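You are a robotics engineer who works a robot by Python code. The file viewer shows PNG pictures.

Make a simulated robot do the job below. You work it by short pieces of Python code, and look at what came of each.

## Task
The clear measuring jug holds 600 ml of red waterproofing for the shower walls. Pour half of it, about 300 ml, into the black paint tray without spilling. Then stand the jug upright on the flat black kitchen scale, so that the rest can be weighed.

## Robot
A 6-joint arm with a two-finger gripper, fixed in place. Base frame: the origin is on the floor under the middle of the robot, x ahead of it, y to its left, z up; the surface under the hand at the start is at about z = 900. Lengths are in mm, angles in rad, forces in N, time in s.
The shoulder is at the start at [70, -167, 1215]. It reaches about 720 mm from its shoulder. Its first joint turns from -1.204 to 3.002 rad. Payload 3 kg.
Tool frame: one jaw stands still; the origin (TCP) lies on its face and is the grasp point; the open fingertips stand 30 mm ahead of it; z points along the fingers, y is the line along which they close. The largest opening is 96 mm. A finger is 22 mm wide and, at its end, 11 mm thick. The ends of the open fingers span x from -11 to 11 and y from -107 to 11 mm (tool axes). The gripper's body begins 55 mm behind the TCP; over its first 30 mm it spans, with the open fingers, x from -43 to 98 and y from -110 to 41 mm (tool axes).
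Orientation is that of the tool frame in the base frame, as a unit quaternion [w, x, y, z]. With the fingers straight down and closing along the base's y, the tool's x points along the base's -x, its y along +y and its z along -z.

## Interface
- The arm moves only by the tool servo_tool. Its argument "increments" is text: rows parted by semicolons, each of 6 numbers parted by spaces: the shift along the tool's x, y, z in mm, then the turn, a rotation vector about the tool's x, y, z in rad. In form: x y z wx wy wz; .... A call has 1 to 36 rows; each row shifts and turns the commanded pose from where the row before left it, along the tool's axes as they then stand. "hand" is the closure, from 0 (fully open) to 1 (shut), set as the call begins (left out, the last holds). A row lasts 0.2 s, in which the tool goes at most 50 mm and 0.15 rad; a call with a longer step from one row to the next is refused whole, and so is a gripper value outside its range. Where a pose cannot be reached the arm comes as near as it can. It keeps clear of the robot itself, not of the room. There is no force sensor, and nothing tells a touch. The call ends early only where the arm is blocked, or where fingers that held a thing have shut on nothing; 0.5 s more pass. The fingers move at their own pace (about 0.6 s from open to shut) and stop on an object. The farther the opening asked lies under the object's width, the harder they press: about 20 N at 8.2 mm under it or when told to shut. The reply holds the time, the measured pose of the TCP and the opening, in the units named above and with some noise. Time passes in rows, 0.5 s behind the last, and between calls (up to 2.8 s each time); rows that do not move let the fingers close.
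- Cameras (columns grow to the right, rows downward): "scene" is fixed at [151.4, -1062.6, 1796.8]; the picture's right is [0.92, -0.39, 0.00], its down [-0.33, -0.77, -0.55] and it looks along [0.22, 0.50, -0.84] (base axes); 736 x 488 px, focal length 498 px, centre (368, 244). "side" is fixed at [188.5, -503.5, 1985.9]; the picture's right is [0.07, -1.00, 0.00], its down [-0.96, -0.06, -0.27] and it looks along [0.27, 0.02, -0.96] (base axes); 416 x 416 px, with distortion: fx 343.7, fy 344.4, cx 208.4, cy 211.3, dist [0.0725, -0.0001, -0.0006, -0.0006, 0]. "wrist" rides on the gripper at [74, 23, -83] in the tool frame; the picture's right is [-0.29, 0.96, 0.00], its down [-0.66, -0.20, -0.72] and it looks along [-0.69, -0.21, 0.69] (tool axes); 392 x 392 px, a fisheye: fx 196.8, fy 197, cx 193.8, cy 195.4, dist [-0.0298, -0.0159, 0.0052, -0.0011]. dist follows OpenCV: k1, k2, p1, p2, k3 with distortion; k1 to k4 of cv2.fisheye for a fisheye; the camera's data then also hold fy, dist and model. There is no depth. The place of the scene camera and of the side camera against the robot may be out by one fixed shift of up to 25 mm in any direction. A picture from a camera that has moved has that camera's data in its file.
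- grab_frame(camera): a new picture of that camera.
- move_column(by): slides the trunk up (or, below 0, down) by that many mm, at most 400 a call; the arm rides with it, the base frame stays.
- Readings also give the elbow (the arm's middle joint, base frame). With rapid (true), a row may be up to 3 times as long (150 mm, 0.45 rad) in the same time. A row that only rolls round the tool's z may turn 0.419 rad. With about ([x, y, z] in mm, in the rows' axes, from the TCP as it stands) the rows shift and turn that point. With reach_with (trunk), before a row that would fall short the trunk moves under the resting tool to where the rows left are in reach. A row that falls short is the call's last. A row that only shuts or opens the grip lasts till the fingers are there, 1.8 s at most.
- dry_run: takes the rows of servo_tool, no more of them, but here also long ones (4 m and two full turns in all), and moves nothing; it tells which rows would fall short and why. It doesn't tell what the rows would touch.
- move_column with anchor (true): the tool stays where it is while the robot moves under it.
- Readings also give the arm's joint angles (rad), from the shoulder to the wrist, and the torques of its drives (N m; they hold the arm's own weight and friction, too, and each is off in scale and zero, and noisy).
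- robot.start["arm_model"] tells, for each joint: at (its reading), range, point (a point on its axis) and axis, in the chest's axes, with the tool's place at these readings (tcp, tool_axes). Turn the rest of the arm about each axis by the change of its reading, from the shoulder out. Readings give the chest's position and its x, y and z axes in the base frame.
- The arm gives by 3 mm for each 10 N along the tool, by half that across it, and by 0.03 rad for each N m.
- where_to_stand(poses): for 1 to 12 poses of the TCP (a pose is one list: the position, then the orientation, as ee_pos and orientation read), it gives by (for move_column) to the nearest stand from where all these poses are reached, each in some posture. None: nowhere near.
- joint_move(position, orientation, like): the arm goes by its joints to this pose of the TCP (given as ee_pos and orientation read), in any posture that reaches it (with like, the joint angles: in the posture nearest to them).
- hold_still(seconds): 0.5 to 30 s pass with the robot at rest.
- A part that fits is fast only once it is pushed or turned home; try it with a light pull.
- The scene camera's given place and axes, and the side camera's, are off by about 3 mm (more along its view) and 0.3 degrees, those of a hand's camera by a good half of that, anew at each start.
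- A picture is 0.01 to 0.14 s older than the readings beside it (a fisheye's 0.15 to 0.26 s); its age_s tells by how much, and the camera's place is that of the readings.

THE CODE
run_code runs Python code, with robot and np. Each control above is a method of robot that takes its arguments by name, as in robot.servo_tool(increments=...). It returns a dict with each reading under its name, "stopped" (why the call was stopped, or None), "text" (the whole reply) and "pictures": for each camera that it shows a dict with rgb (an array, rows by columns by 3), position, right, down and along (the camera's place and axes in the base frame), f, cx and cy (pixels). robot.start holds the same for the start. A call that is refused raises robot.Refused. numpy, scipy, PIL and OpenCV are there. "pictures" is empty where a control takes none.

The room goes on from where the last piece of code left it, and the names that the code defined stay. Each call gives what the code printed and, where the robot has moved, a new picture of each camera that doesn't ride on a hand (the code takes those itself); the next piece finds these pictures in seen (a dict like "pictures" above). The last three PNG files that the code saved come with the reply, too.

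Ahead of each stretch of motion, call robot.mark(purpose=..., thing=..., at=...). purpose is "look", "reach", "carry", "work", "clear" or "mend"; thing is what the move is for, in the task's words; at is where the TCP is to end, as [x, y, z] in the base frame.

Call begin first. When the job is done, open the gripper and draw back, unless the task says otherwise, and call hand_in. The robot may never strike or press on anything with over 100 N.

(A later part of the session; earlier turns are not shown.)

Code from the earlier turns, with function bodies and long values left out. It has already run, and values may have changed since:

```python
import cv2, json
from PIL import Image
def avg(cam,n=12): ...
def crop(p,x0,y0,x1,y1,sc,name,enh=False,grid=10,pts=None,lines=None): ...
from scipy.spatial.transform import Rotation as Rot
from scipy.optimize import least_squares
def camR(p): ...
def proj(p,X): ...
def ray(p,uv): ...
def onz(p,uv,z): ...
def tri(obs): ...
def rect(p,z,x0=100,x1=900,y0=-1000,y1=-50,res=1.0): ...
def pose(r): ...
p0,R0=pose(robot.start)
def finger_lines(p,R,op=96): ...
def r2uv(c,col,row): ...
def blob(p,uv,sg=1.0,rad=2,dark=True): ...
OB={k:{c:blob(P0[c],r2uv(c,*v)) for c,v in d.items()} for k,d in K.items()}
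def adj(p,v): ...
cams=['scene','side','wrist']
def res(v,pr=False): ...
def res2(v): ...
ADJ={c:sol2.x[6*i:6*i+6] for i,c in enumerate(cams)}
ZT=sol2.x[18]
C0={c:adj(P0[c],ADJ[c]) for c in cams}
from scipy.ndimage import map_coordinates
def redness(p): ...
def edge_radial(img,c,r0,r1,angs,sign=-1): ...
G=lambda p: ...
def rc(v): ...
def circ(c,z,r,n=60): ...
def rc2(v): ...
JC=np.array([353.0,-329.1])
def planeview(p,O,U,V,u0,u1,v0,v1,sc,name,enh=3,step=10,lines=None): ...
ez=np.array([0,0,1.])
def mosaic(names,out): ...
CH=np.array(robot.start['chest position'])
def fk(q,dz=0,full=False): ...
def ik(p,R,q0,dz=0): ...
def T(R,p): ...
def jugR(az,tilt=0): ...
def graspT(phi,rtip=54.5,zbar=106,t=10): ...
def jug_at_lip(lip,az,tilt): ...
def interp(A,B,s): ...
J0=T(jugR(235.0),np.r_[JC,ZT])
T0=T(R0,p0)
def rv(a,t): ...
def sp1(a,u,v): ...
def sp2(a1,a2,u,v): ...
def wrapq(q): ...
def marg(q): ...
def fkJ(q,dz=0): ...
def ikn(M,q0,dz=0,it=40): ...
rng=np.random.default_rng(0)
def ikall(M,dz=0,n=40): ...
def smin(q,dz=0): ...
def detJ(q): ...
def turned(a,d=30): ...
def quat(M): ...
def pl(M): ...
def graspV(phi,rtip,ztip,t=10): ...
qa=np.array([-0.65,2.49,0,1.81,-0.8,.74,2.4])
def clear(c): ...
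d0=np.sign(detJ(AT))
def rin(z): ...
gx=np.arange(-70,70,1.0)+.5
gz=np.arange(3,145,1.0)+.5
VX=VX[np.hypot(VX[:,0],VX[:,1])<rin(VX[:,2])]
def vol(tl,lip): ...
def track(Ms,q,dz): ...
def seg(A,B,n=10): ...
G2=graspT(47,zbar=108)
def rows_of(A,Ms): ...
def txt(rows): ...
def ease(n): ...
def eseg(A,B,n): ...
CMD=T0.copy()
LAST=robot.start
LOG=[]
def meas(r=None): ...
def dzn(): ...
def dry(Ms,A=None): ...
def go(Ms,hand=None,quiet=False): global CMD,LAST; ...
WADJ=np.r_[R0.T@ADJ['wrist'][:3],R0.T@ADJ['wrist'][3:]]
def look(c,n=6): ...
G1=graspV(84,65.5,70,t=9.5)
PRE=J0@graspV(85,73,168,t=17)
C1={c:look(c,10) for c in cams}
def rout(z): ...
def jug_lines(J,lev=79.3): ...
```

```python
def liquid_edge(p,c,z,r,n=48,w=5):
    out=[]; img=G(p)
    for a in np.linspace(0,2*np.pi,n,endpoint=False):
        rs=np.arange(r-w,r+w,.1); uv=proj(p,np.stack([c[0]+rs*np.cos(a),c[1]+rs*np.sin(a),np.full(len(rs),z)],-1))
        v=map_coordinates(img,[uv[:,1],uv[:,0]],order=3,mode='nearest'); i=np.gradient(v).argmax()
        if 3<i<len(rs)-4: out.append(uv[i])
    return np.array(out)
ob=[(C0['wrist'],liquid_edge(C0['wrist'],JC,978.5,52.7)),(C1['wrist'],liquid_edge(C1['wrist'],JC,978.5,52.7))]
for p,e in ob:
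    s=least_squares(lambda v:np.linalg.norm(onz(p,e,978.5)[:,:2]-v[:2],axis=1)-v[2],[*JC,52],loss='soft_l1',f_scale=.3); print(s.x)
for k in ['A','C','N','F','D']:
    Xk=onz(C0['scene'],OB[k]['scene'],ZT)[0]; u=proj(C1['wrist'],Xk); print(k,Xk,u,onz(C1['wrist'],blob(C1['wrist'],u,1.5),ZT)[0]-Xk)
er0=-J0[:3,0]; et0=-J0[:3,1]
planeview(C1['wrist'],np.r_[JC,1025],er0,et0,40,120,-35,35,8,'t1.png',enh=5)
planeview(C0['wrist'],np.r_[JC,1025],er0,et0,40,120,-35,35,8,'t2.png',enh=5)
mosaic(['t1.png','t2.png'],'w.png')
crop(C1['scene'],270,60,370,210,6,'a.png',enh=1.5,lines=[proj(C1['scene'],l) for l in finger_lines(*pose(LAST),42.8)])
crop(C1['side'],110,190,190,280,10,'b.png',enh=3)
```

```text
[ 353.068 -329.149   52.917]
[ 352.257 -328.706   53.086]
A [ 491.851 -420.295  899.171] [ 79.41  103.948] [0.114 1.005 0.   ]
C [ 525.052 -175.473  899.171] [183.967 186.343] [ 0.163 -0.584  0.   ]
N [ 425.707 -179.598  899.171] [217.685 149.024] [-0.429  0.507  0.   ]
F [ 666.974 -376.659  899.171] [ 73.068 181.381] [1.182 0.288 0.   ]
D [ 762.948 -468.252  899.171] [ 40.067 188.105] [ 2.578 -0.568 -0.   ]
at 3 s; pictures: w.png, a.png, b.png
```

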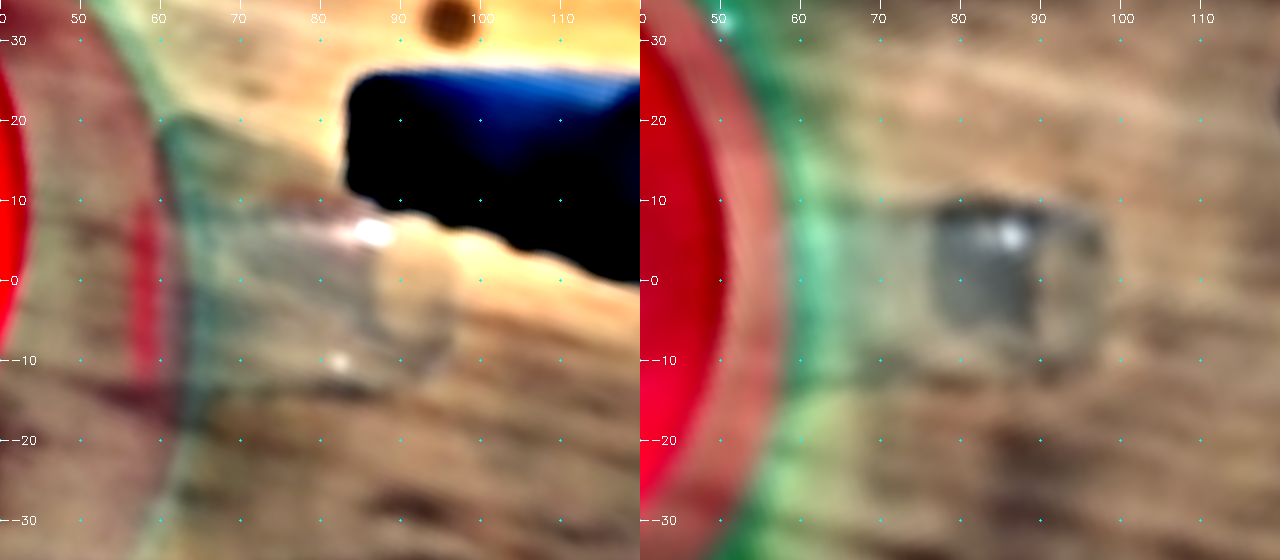

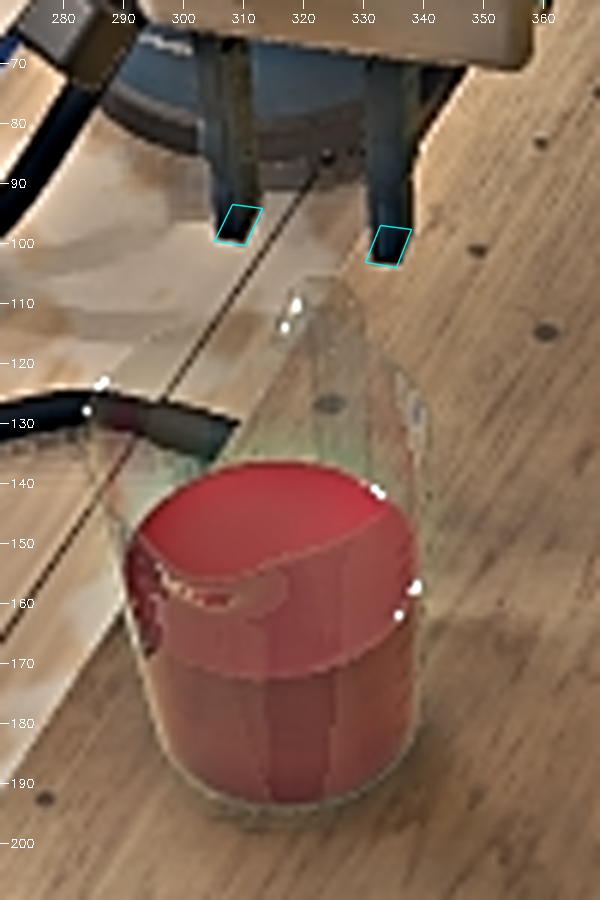

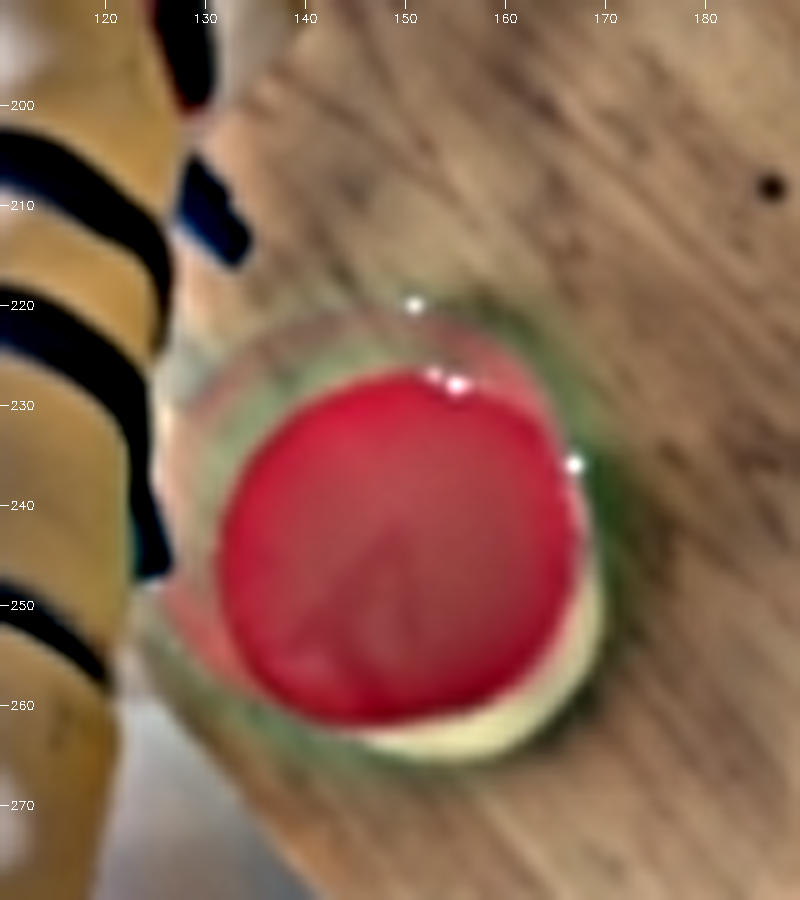

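```python
JC=np.array([352.6,-328.9]); J0=T(jugR(233.7),np.r_[JC,ZT])
G1=graspV(84,65.0,70,t=11)
def bez(A,Bm,C,n):
    return [interp(interp(A,Bm,s),interp(Bm,C,s),s) for s in ease(n)]
Ms=bez(CMD,J0@graspV(84.3,71,85,t=18),J0@G1,10)
dry(Ms); go(Ms)
Cw=look('wrist',4)
e=liquid_edge(Cw,JC,978.5,52.9); e=e[(e[:,1]>25)]
s=least_squares(lambda v:np.linalg.norm(onz(Cw,e,978.5)[:,:2]-v[:2],axis=1)-v[2],[*JC,52],loss='soft_l1',f_scale=.3); print(s.x)
if np.linalg.norm(s.x[:2]-JC)<3 and not LAST['stopped']:
    go([CMD.copy()],hand=1)
C2={c:look(c,8) for c in cams}
crop(Cw,0,0,392,392,2.5,'a.png',grid=20)
crop(C2['wrist'],0,0,392,392,2.5,'w.png',grid=20,lines=[proj(C2['wrist'],l) for l in jug_lines(J0)])
```

```text
max step 17.4 0.005 model [np.float64(0.1), np.float64(0.05), 74] [-0.64  2.49  0.    1.8  -0.88  0.84  2.47] dq 0.05
every row is in reach
t: 5.3
ee_pos: [381.0, -266.5, 998.4]
orientation: [-0.045, -0.45, 0.892, -0.025]
grip_width: 42.8
joint angles: [-0.627, 2.494, 0.0, 1.817, -0.887, 0.834, 2.491]
joint torques: [13.26, 5.83, -0.35, -2.45, 0.37, 0.04, 0.04]
elbow: [215.8, -325.4, 1368.0]
joints allow a turn about the tool's z of: [0.524, -5.411]
trunk travel left (down, up): [-793.0, 147.0]
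chest position: [0.8, -3.0, 1215.7]
chest axes: [[1.0, 0.0, -0.0007], [0.0, 1.0, 0.0022], [0.0007, -0.0022, 1.0]]
t 5.3 stopped None err [-3.1  1.  -0.6] rot(tool) [ 0.004 -0.002  0.003] w 42.8
[ 351.883 -331.057   53.442]
t: 6.1
ee_pos: [383.5, -267.2, 997.9]
orientation: [-0.045, -0.451, 0.891, -0.023]
grip_width: 22.1
joint angles: [-0.63, 2.498, 0.0, 1.812, -0.878, 0.836, 2.48]
joint torques: [13.84, 6.3, -0.33, -2.45, 0.67, 0.01, 0.14]
elbow: [215.8, -324.0, 1369.3]
joints allow a turn about the tool's z of: [0.524, -5.411]
trunk travel left (down, up): [-793.0, 147.0]
chest position: [1.0, -3.0, 1215.6]
chest axes: [[1.0, 0.0, -0.0008], [0.0, 1.0, 0.0023], [0.0008, -0.0023, 1.0]]
t 6.1 stopped None err [-0.6  0.3 -1.1] rot(tool) [ 0.    -0.004  0.   ] w 22.1
at 6 s; pictures: scene, side, a.png, w.png
```

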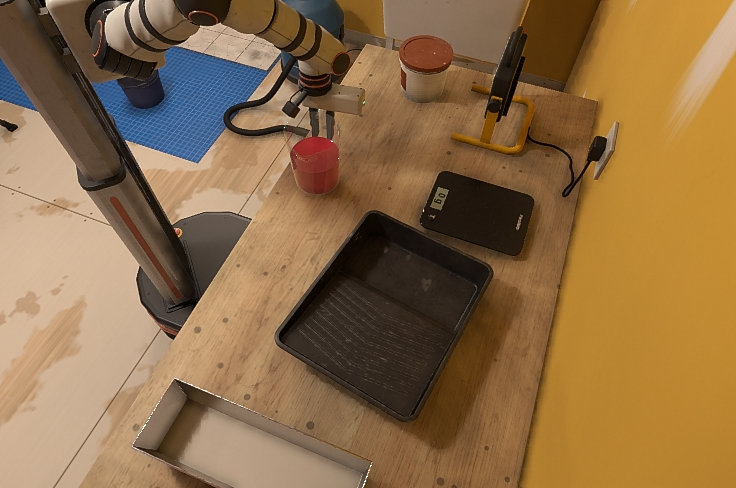

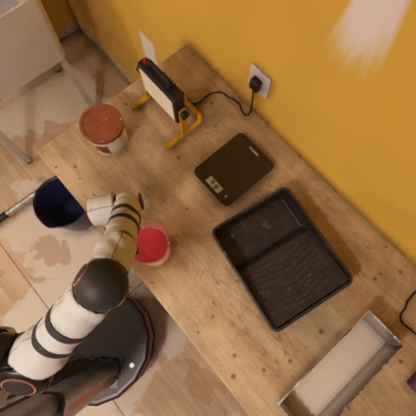

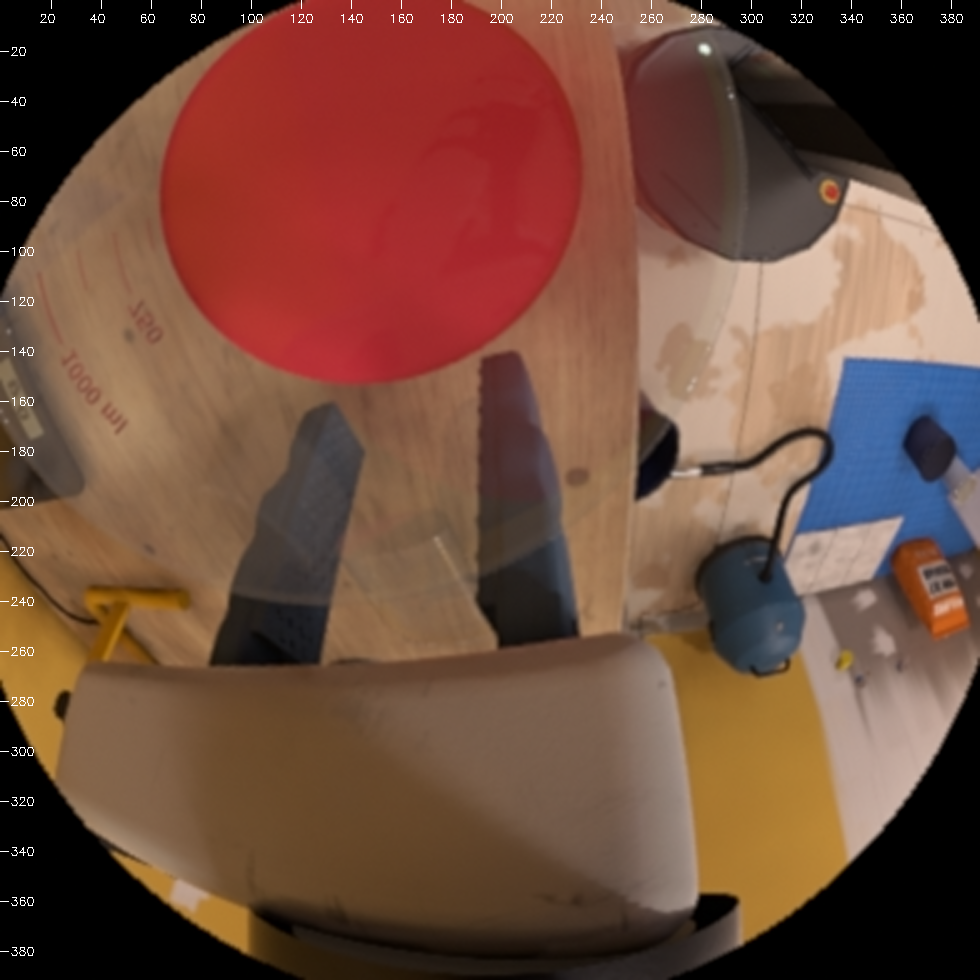

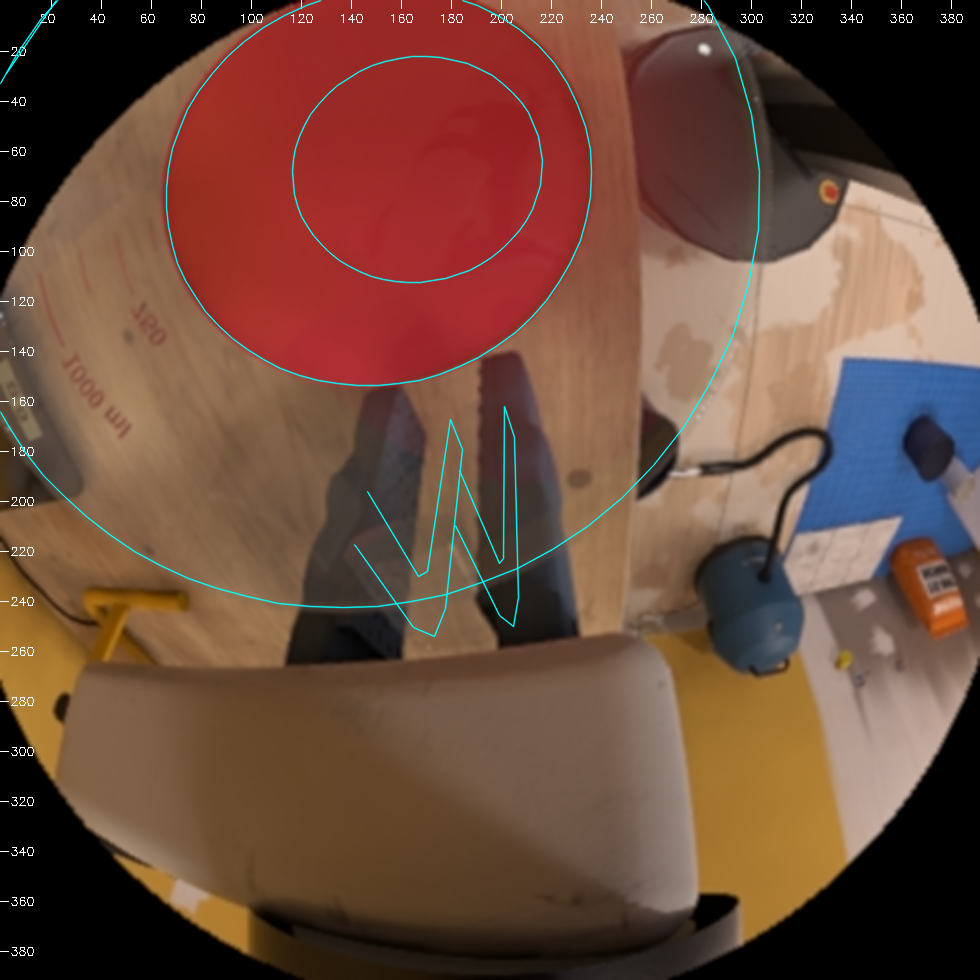

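```python
def fitliq(p,c,z,r=53.0,vmin=25,w=5,free=False):
    e=liquid_edge(p,c,z,r,w=w)
    if p.get('model')=='fisheye': e=e[(np.hypot(e[:,0]-194,e[:,1]-195)<200)&(e[:,1]>4)]
    s=least_squares(lambda v:np.linalg.norm(onz(p,e,z)[:,:2]-v[:2],axis=1)-v[2],[*c,r],loss='soft_l1',f_scale=.3); return s.x
for C in (C1,C2): print([fitliq(C[c],JC,978.5).round(1) for c in cams])
M2=meas(); tq2=np.array(LAST['joint torques'])
JM=T(jugR(307),[460,-425,ZT])
robot.mark(purpose='carry',thing='clear measuring jug, turned beside the tray so that its handle faces the arm',at=(JM@G1)[:3,3].round(1).tolist())
UP=lambda h:T(np.eye(3),[0,0,h])
go(eseg(CMD,UP(22)@CMD,5))
C3={c:look(c,6) for c in cams}
J3=meas()@np.linalg.inv(M2)@J0
crop(C3['wrist'],0,0,392,392,2.5,'w.png',grid=20,lines=[proj(C3['wrist'],l) for l in jug_lines(J3)])
crop(C3['scene'],270,60,370,210,6,'a.png',enh=1.5,lines=[proj(C3['scene'],l) for l in jug_lines(J3)])
```

```text
[array([ 353. , -327.9,   52.1]), array([ 353.2, -328. ,   51.9]), array([ 352.3, -328.7,   53.1])]
[array([ 352.7, -327.4,   52.4]), array([ 353.2, -328. ,   51.8]), array([ 352.3, -329.5,   53.4])]
t: 8.6
ee_pos: [384.8, -266.2, 1020.1]
orientation: [-0.045, -0.452, 0.891, -0.023]
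grip_width: 22.1
joint angles: [-0.557, 2.492, 0.0, 1.822, -0.866, 0.901, 2.47]
joint torques: [16.44, 7.02, -0.49, -3.7, 0.48, 0.57, 0.0]
elbow: [204.3, -326.3, 1378.8]
joints allow a turn about the tool's z of: [0.524, -5.411]
trunk travel left (down, up): [-793.0, 147.0]
chest position: [2.6, -3.4, 1216.3]
chest axes: [[1.0, 0.0, -0.0016], [0.0, 1.0, 0.003], [0.0016, -0.003, 1.0]]
t 8.6 stopped None err [ 0.7  1.3 -0.9] rot(tool) [ 0.001 -0.004 -0.002] w 22.1
at 9 s; pictures: scene, side, w.png, a.png
```

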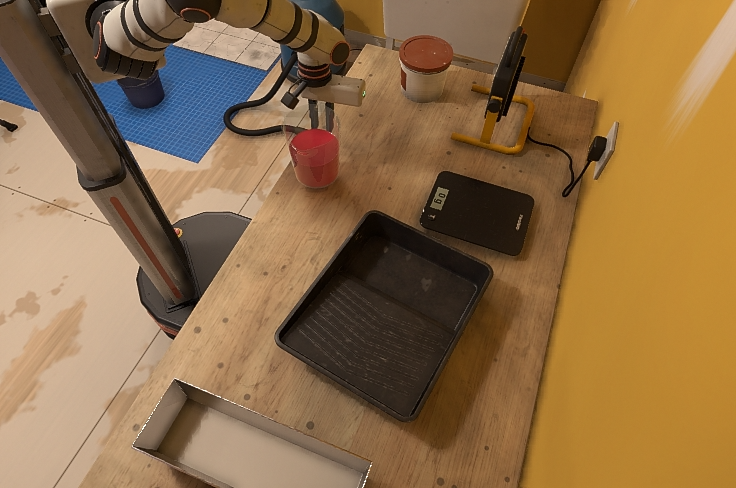

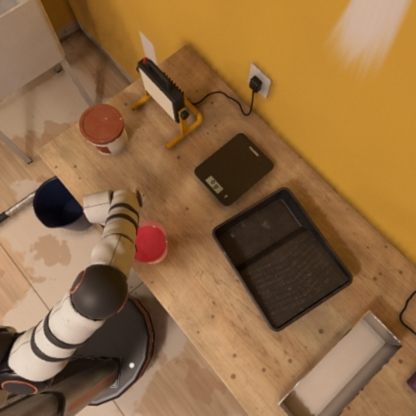

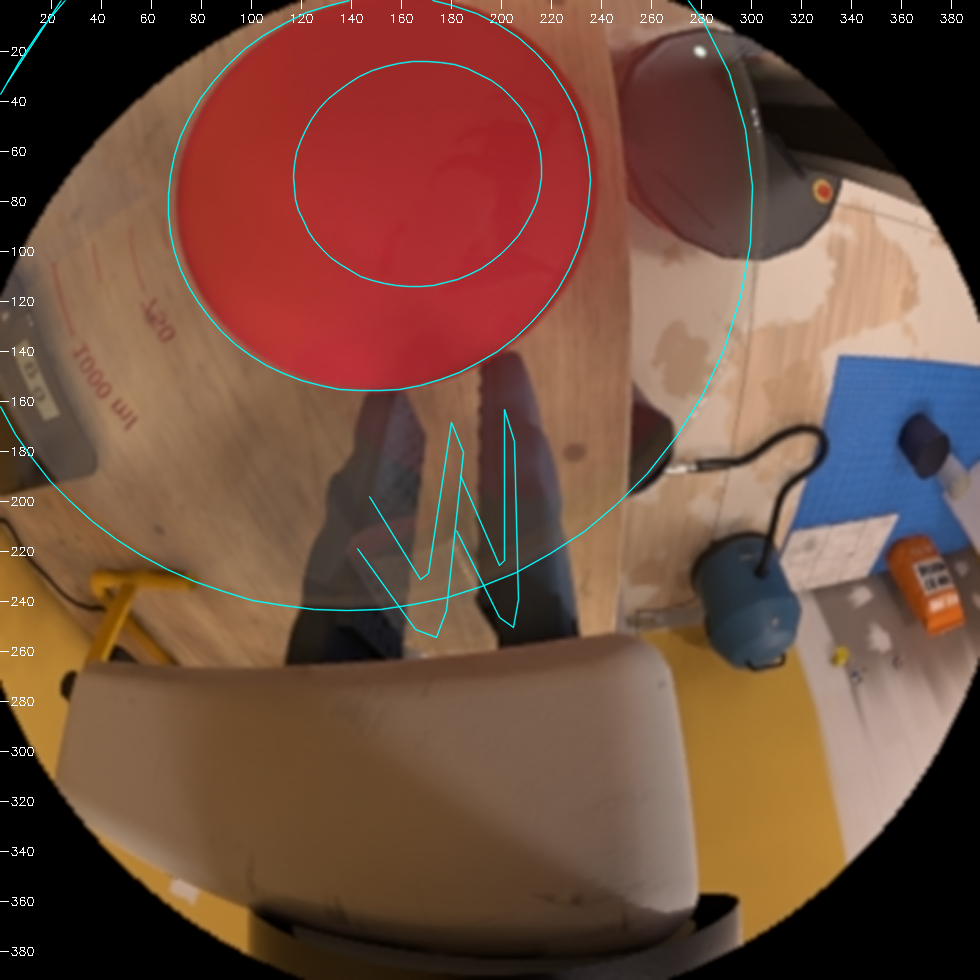

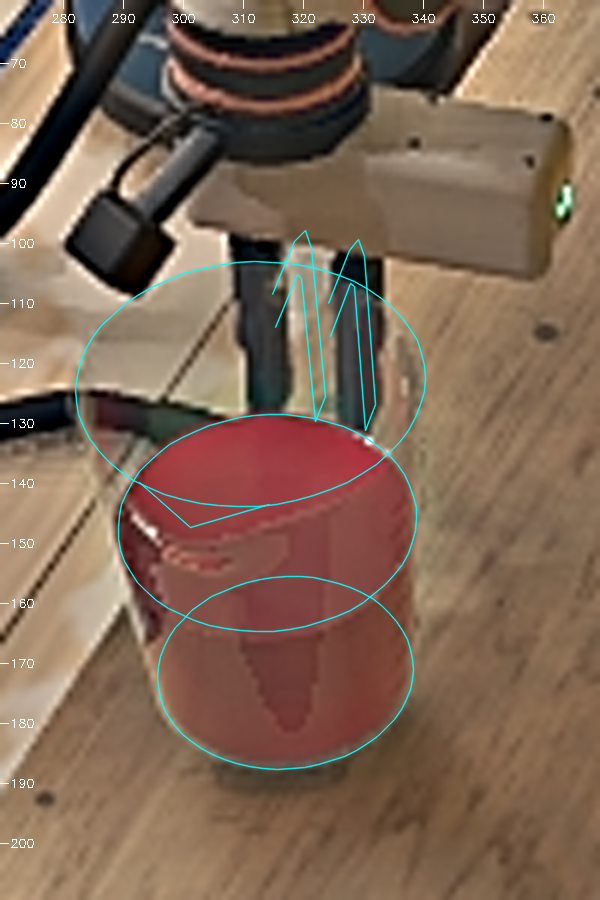

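```python
def droopT(a,piv):
    R=Rot.from_euler('y',a,degrees=True).as_matrix(); piv=np.array(piv,float); return T(R,piv-R@piv)
D1=droopT(2.3,[-70,0,123]); G1d=np.linalg.inv(D1)@G1
def cubic(A,B,C,D,n):
    out=[]
    for s in ease(n):
        M=interp(A,D,s); M[:3,3]=(1-s)**3*A[:3,3]+3*s*(1-s)**2*np.array(B)+3*s*s*(1-s)*np.array(C)+s**3*D[:3,3]; out.append(M)
    return out
Jn=CMD@np.linalg.inv(G1d); JMs=UP(0.5)@JM
Js=cubic(Jn,Jn[:3,3]+[35,-30,6],JM[:3,3]+[0,0,36],JMs,16); print(np.array([J[:3,3] for J in Js]).round())
Ms=[J@G1d for J in Js]; dry(Ms)
go(Ms)
C4={c:look(c,6) for c in cams}
print([fitliq(C4[c],JM[:2,3],978.5,w=7).round(1) for c in cams])
crop(C4['wrist'],0,0,392,392,2.5,'w.png',grid=20,lines=[proj(C4['wrist'],l) for l in jug_lines(JM)])
crop(C4['scene'],320,70,450,230,6,'a.png',enh=1.5,lines=[proj(C4['scene'],l) for l in jug_lines(JM)])
```

```text
[[ 357. -326.  919.]
 [ 360. -329.  919.]
 [ 366. -334.  920.]
 [ 374. -341.  921.]
 [ 384. -351.  923.]
 [ 396. -362.  924.]
 [ 408. -374.  925.]
 [ 421. -386.  925.]
 [ 433. -398.  923.]
 [ 442. -407.  921.]
 [ 450. -415.  918.]
 [ 455. -420.  913.]
 [ 458. -423.  908.]
 [ 460. -425.  904.]
 [ 460. -425.  901.]
 [ 460. -425.  900.]]
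max step 13.6 0.119 model [np.float64(0.1), np.float64(0.08), 58] [-0.57  2.14  0.    1.57 -1.14  0.93  1.  ] dq 0.15
every row is in reach
t: 12.9
ee_pos: [410.0, -376.4, 1000.0]
orientation: [0.032, 0.893, -0.445, 0.062]
grip_width: 22.1
joint angles: [-0.548, 2.142, 0.0, 1.588, -1.154, 0.937, 1.023]
joint torques: [16.69, 10.87, -0.53, -3.43, 0.57, -0.66, 0.08]
elbow: [165.7, -386.0, 1321.7]
joints allow a turn about the tool's z of: [1.92, -4.014]
trunk travel left (down, up): [-793.0, 147.0]
chest position: [1.4, -5.0, 1215.1]
chest axes: [[1.0, 0.0, -0.0017], [0.0, 1.0, 0.0035], [0.0017, -0.0035, 1.0]]
t 12.9 stopped None err [-0.8  1.5  0.4] rot(tool) [-0.002 -0.005 -0.001] w 22.1
[array([ 458.7, -424.1,   53.6]), array([ 459.9, -422.4,   51.7]), array([ 459.3, -424.1,   53.9])]
at 13 s; pictures: scene, side, w.png, a.png
```

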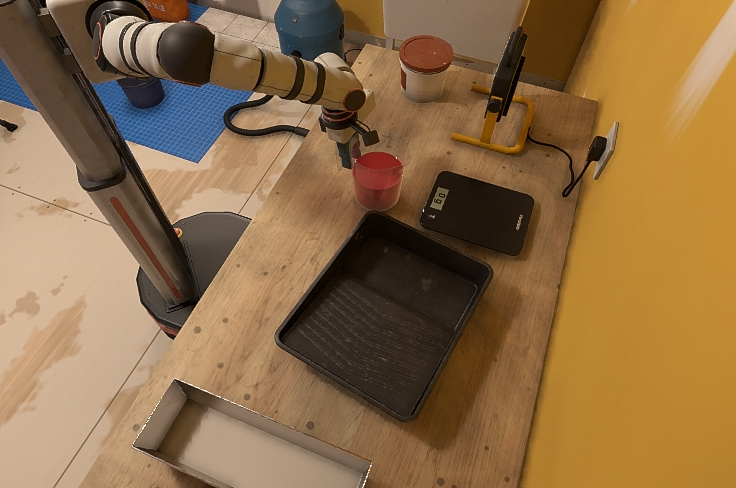

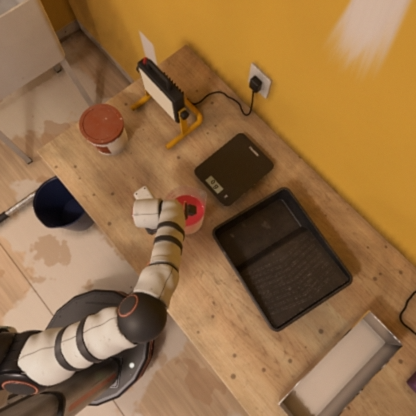

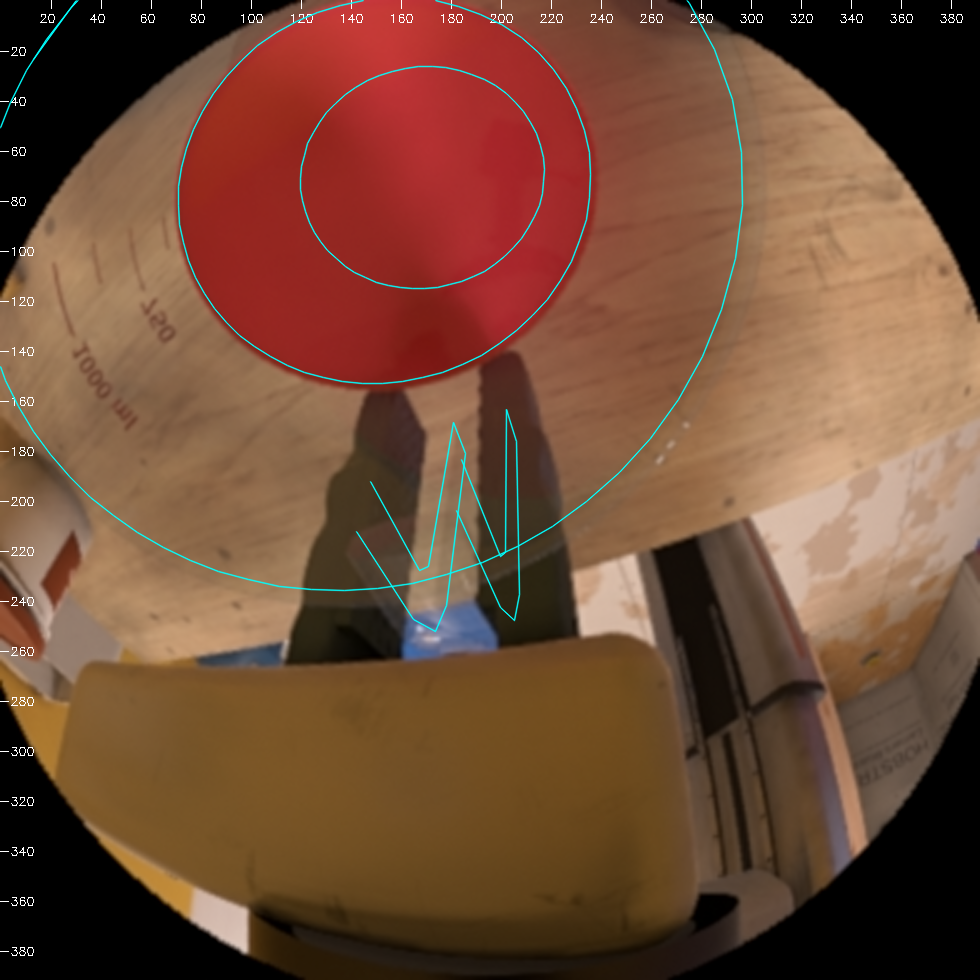

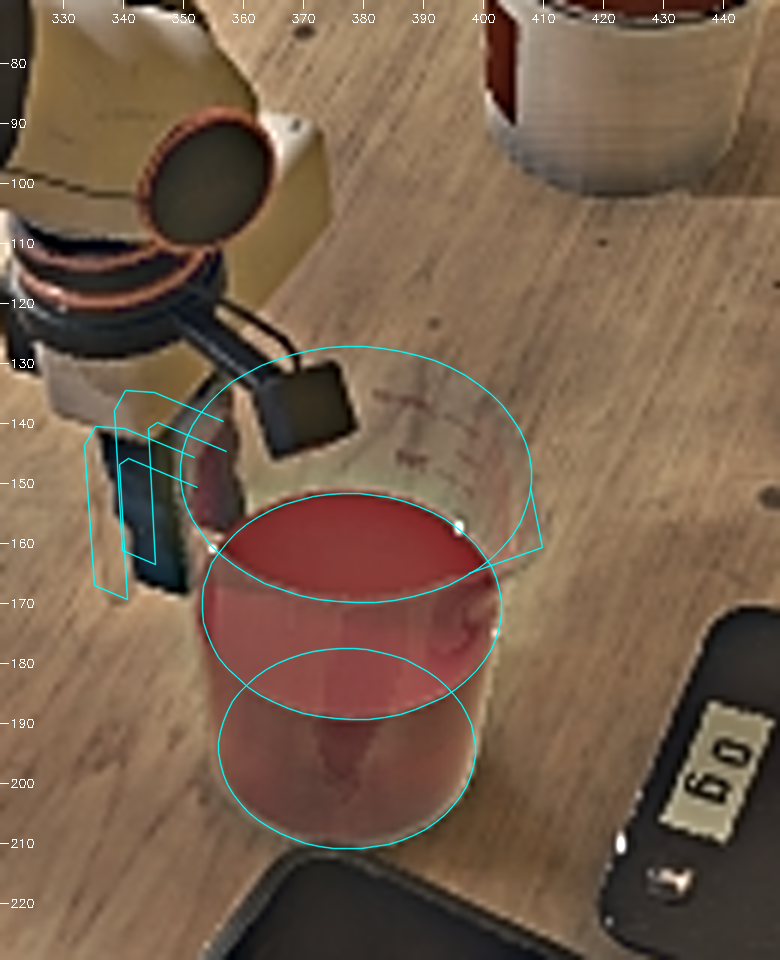

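```python
go(seg(CMD,UP(-3)@CMD,2))
C4={c:look(c,6) for c in cams}
print([fitliq(C4[c],JM[:2,3],978.5,w=7).round(1) for c in cams])
crop(C4['wrist'],0,0,392,392,2.5,'w.png',grid=20,lines=[proj(C4['wrist'],l) for l in jug_lines(JM)])
planeview(look('scene',16),JM[:3,3],JM[:3,0],ez,-130,90,-60,200,4,'a.png',enh=3)
```

```text
t: 13.5
ee_pos: [409.8, -376.6, 999.6]
orientation: [0.032, 0.893, -0.445, 0.064]
grip_width: 22.1
joint angles: [-0.552, 2.142, 0.0, 1.585, -1.155, 0.93, 1.023]
joint torques: [14.94, 10.3, -0.38, -3.36, 0.45, -0.67, 0.03]
elbow: [165.7, -391.2, 1320.7]
joints allow a turn about the tool's z of: [1.92, -4.014]
trunk travel left (down, up): [-793.0, 147.0]
chest position: [0.6, -2.1, 1214.6]
chest axes: [[1.0, 0.0, -0.0007], [0.0, 1.0, 0.0029], [0.0007, -0.0029, 1.0]]
t 13.5 stopped None err [-1.   1.3  3. ] rot(tool) [-0.    -0.002 -0.   ] w 22.1
[array([ 458.8, -424.6,   53.8]), array([ 460.4, -422.9,   51.6]), array([ 459.2, -424.4,   53.7])]
at 14 s; pictures: scene, side, w.png, a.png
```

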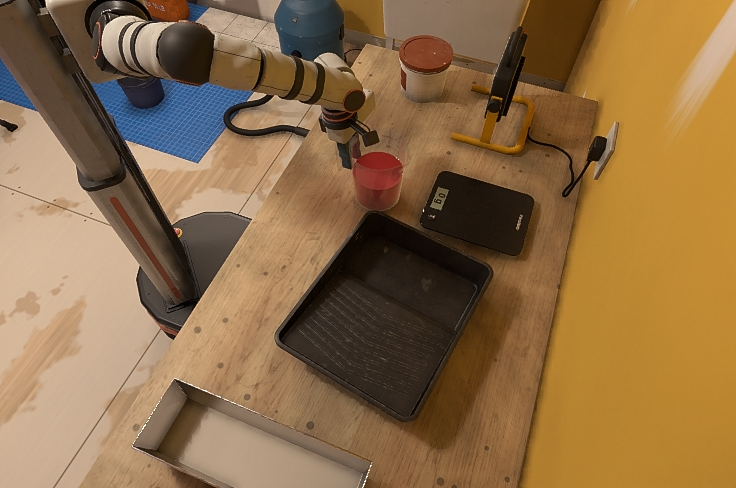

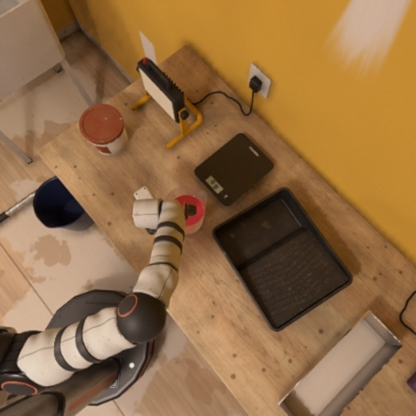

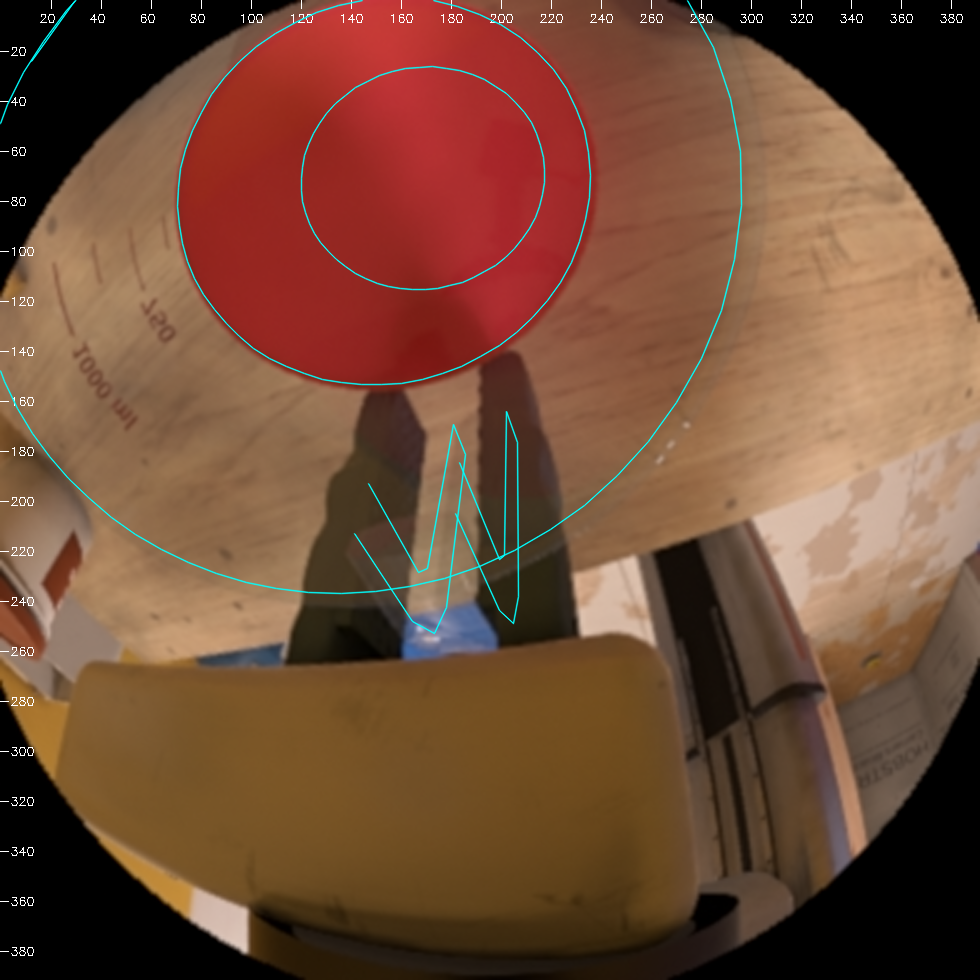

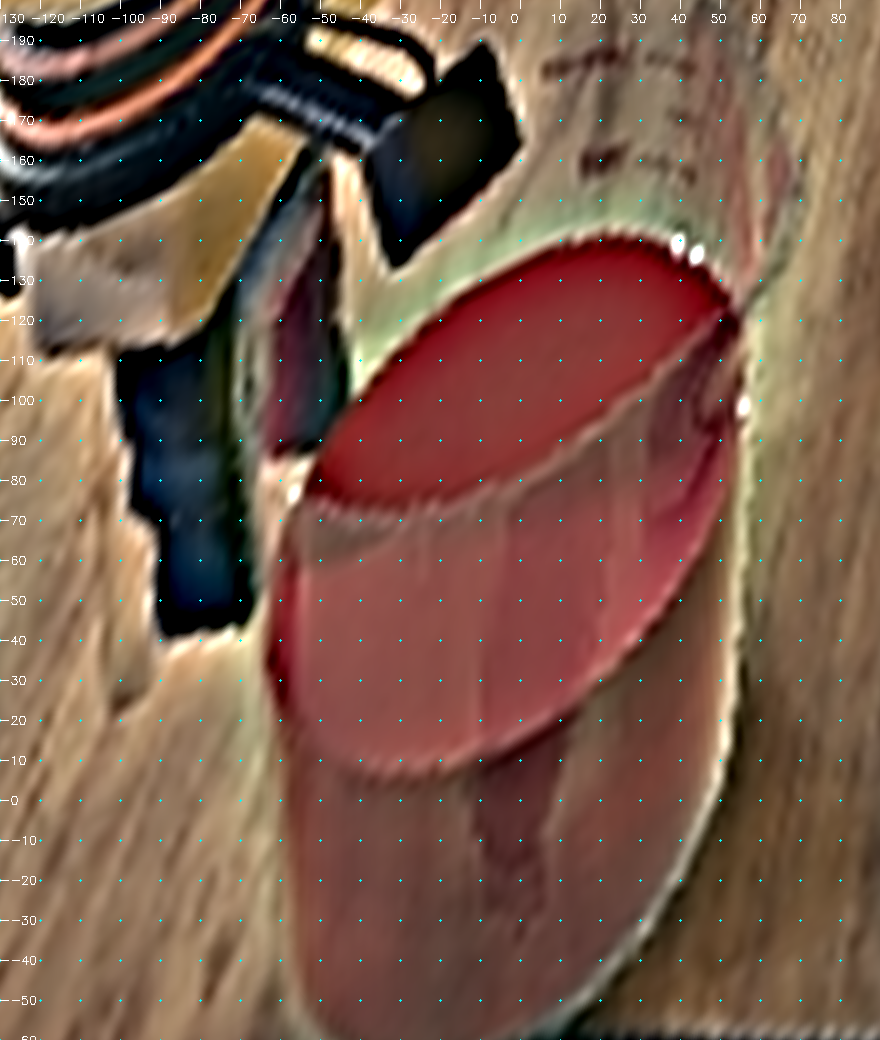

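```python
def unwrap(p,J,a0,a1,z0,z1,sc=4,enh=4,name=None):
    an=np.radians(np.arange(a0,a1,1/sc)); zs=np.arange(z1,z0,-1/sc); r=rout(zs)[:,None]
    Pj=np.stack([r*np.cos(an),r*np.sin(an),zs[:,None]+0*an],-1)
    uv=proj(p,Pj@J[:3,:3].T+J[:3,3]).astype(np.float32)
    raw=cv2.remap(np.asarray(p['rgb']).astype(np.float32),uv[...,0],uv[...,1],cv2.INTER_CUBIC)
    b=cv2.GaussianBlur(raw,(0,0),sc*4); a=np.ascontiguousarray(np.clip(b*.7+38+(raw-b)*enh,0,255).astype(np.uint8))
    for z in range(int(np.ceil(z0/10))*10+5,z1,10):
        Yy=int((z1-z)*sc); cv2.putText(a,str(z),(2,Yy+4),0,0.4,(255,255,255),1)
        for an_ in range(a0,a1,10): cv2.circle(a,(int((an_-a0)*sc),Yy),1,(0,255,255),-1)
    for an_ in range(a0,a1,20): cv2.putText(a,str(an_),(int((an_-a0)*sc)-10,12),0,0.4,(255,255,255),1)
    return a
J2=T(jugR(233.7),[352.3,-329.5,ZT]); J4=T(jugR(307),[459.2,-424.4,ZT])
Image.fromarray(np.vstack([unwrap(C2['wrist'],J2,50,330,70,155),unwrap(C4['wrist'],J4,50,330,70,155),unwrap(C1['wrist'],J0,50,330,70,155)])).save('a.png')
for k in ['A','C','N','F','B']:
    Xk=onz(C0['scene'],OB[k]['scene'],ZT)[0]
    for C in (C2,C3,C4):
        u=proj(C['wrist'],Xk)
        if np.hypot(*(u-195))<195: print(k,u.round(),(blob(C['wrist'],u,1.5,4)-u).round(1),end=' | ')
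    print()
```

```text
A [ 51. 134.] [-0.   0.6] | A [ 60. 127.] [-0.5 -0.2] | A [135.  67.] [ 4. -4.] | 
C [188. 231.] [4. 4.] | C [189. 220.] [2.8 1.5] | C [ 90. 221.] [-0.5  0.2] | 
N [232. 191.] [ 0.5 -0.1] | N [230. 180.] [-0.  0.] | N [146. 238.] [-2.5 -4. ] | 
F [ 59. 219.] [-0. -0.] | F [ 64. 211.] [-0.9  0.3] | 
B [291. 201.] [ 0.9 -0.4] |
at 14 s; pictures: a.png
```

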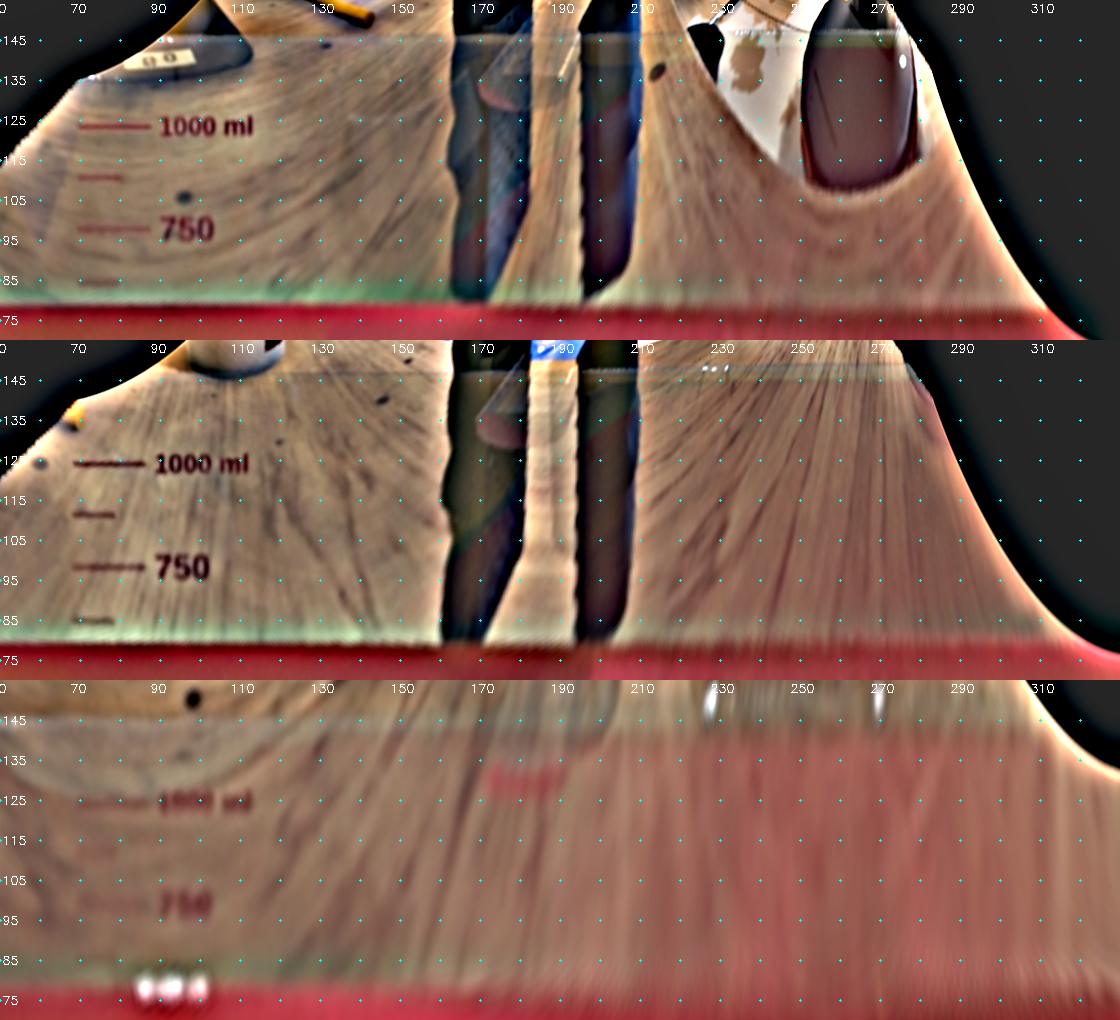

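```python
J4=T(jugR(306.9),[459.2,-424.4,ZT])
G2=graspT(50,rtip=53.7,zbar=110,t=11.3)
A=CMD.copy(); B=J4@G2; TIP=T(np.eye(3),[11,0,30])
print((np.linalg.inv(J4)@meas()@TIP)[:3,3],(G2@TIP)[:3,3])
Ms=[A.copy()]
for s in ease(9):
    M=interp(A@TIP,B@TIP,s)@np.linalg.inv(TIP); b=np.sin(np.pi*s)**0.5 if s<1 else 0
    M[:3,3]+=b*(-4*J4[:3,0]-4.5*J4[:3,1]); Ms.append(M)
dry(Ms)
robot.mark(purpose='reach',thing='handle of the clear measuring jug, slanted grip that reaches tray and scale',at=B[:3,3].round(1).tolist())
go(Ms,hand=0.62)
C5={c:look(c,6) for c in cams}
print([fitliq(C5[c],JM[:2,3],978.5,w=7).round(1) for c in cams]); print((np.linalg.inv(J4)@meas()@TIP)[:3,3])
crop(C5['wrist'],0,0,392,392,2.5,'w.png',grid=20,enh=1.8)
crop(C5['scene'],290,70,450,230,6,'a.png',enh=1.5)
Image.fromarray(unwrap(C5['wrist'],J4,0,360,70,155)).save('b.png')
```

```text
[-52.717 -10.777  72.306] [-53.7   -11.3    77.894]
max step 3.4 0.092 model [np.float64(0.1), np.float64(0.1), 46] [-0.61  2.47  0.    2.01 -2.03  0.82  2.18] dq 0.2
every row is in reach
t: 16.4
ee_pos: [400.9, -365.3, 992.3]
orientation: [0.15, 0.841, -0.421, 0.306]
grip_width: 36.8
joint angles: [-0.607, 2.47, 0.0, 2.018, -2.033, 0.819, 2.187]
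joint torques: [12.73, 6.35, -0.27, -1.96, -0.14, 0.29, 0.11]
elbow: [209.4, -331.3, 1368.7]
joints allow a turn about the tool's z of: [0.698, -5.061]
trunk travel left (down, up): [-793.0, 147.0]
chest position: [1.5, -2.8, 1216.3]
chest axes: [[1.0, 0.0, -0.0006], [0.0, 1.0, 0.0021], [0.0006, -0.0021, 1.0]]
t 16.4 stopped None err [-0.4  0.8 -0.7] rot(tool) [ 0.004 -0.003  0.003] w 36.8
[array([ 458.9, -425. ,   53.9]), array([ 460.1, -423. ,   51.7]), array([ 459.7, -426. ,   53.7])]
[-54.602 -11.038  77.139]
at 16 s; pictures: scene, side, w.png, a.png, b.png
```

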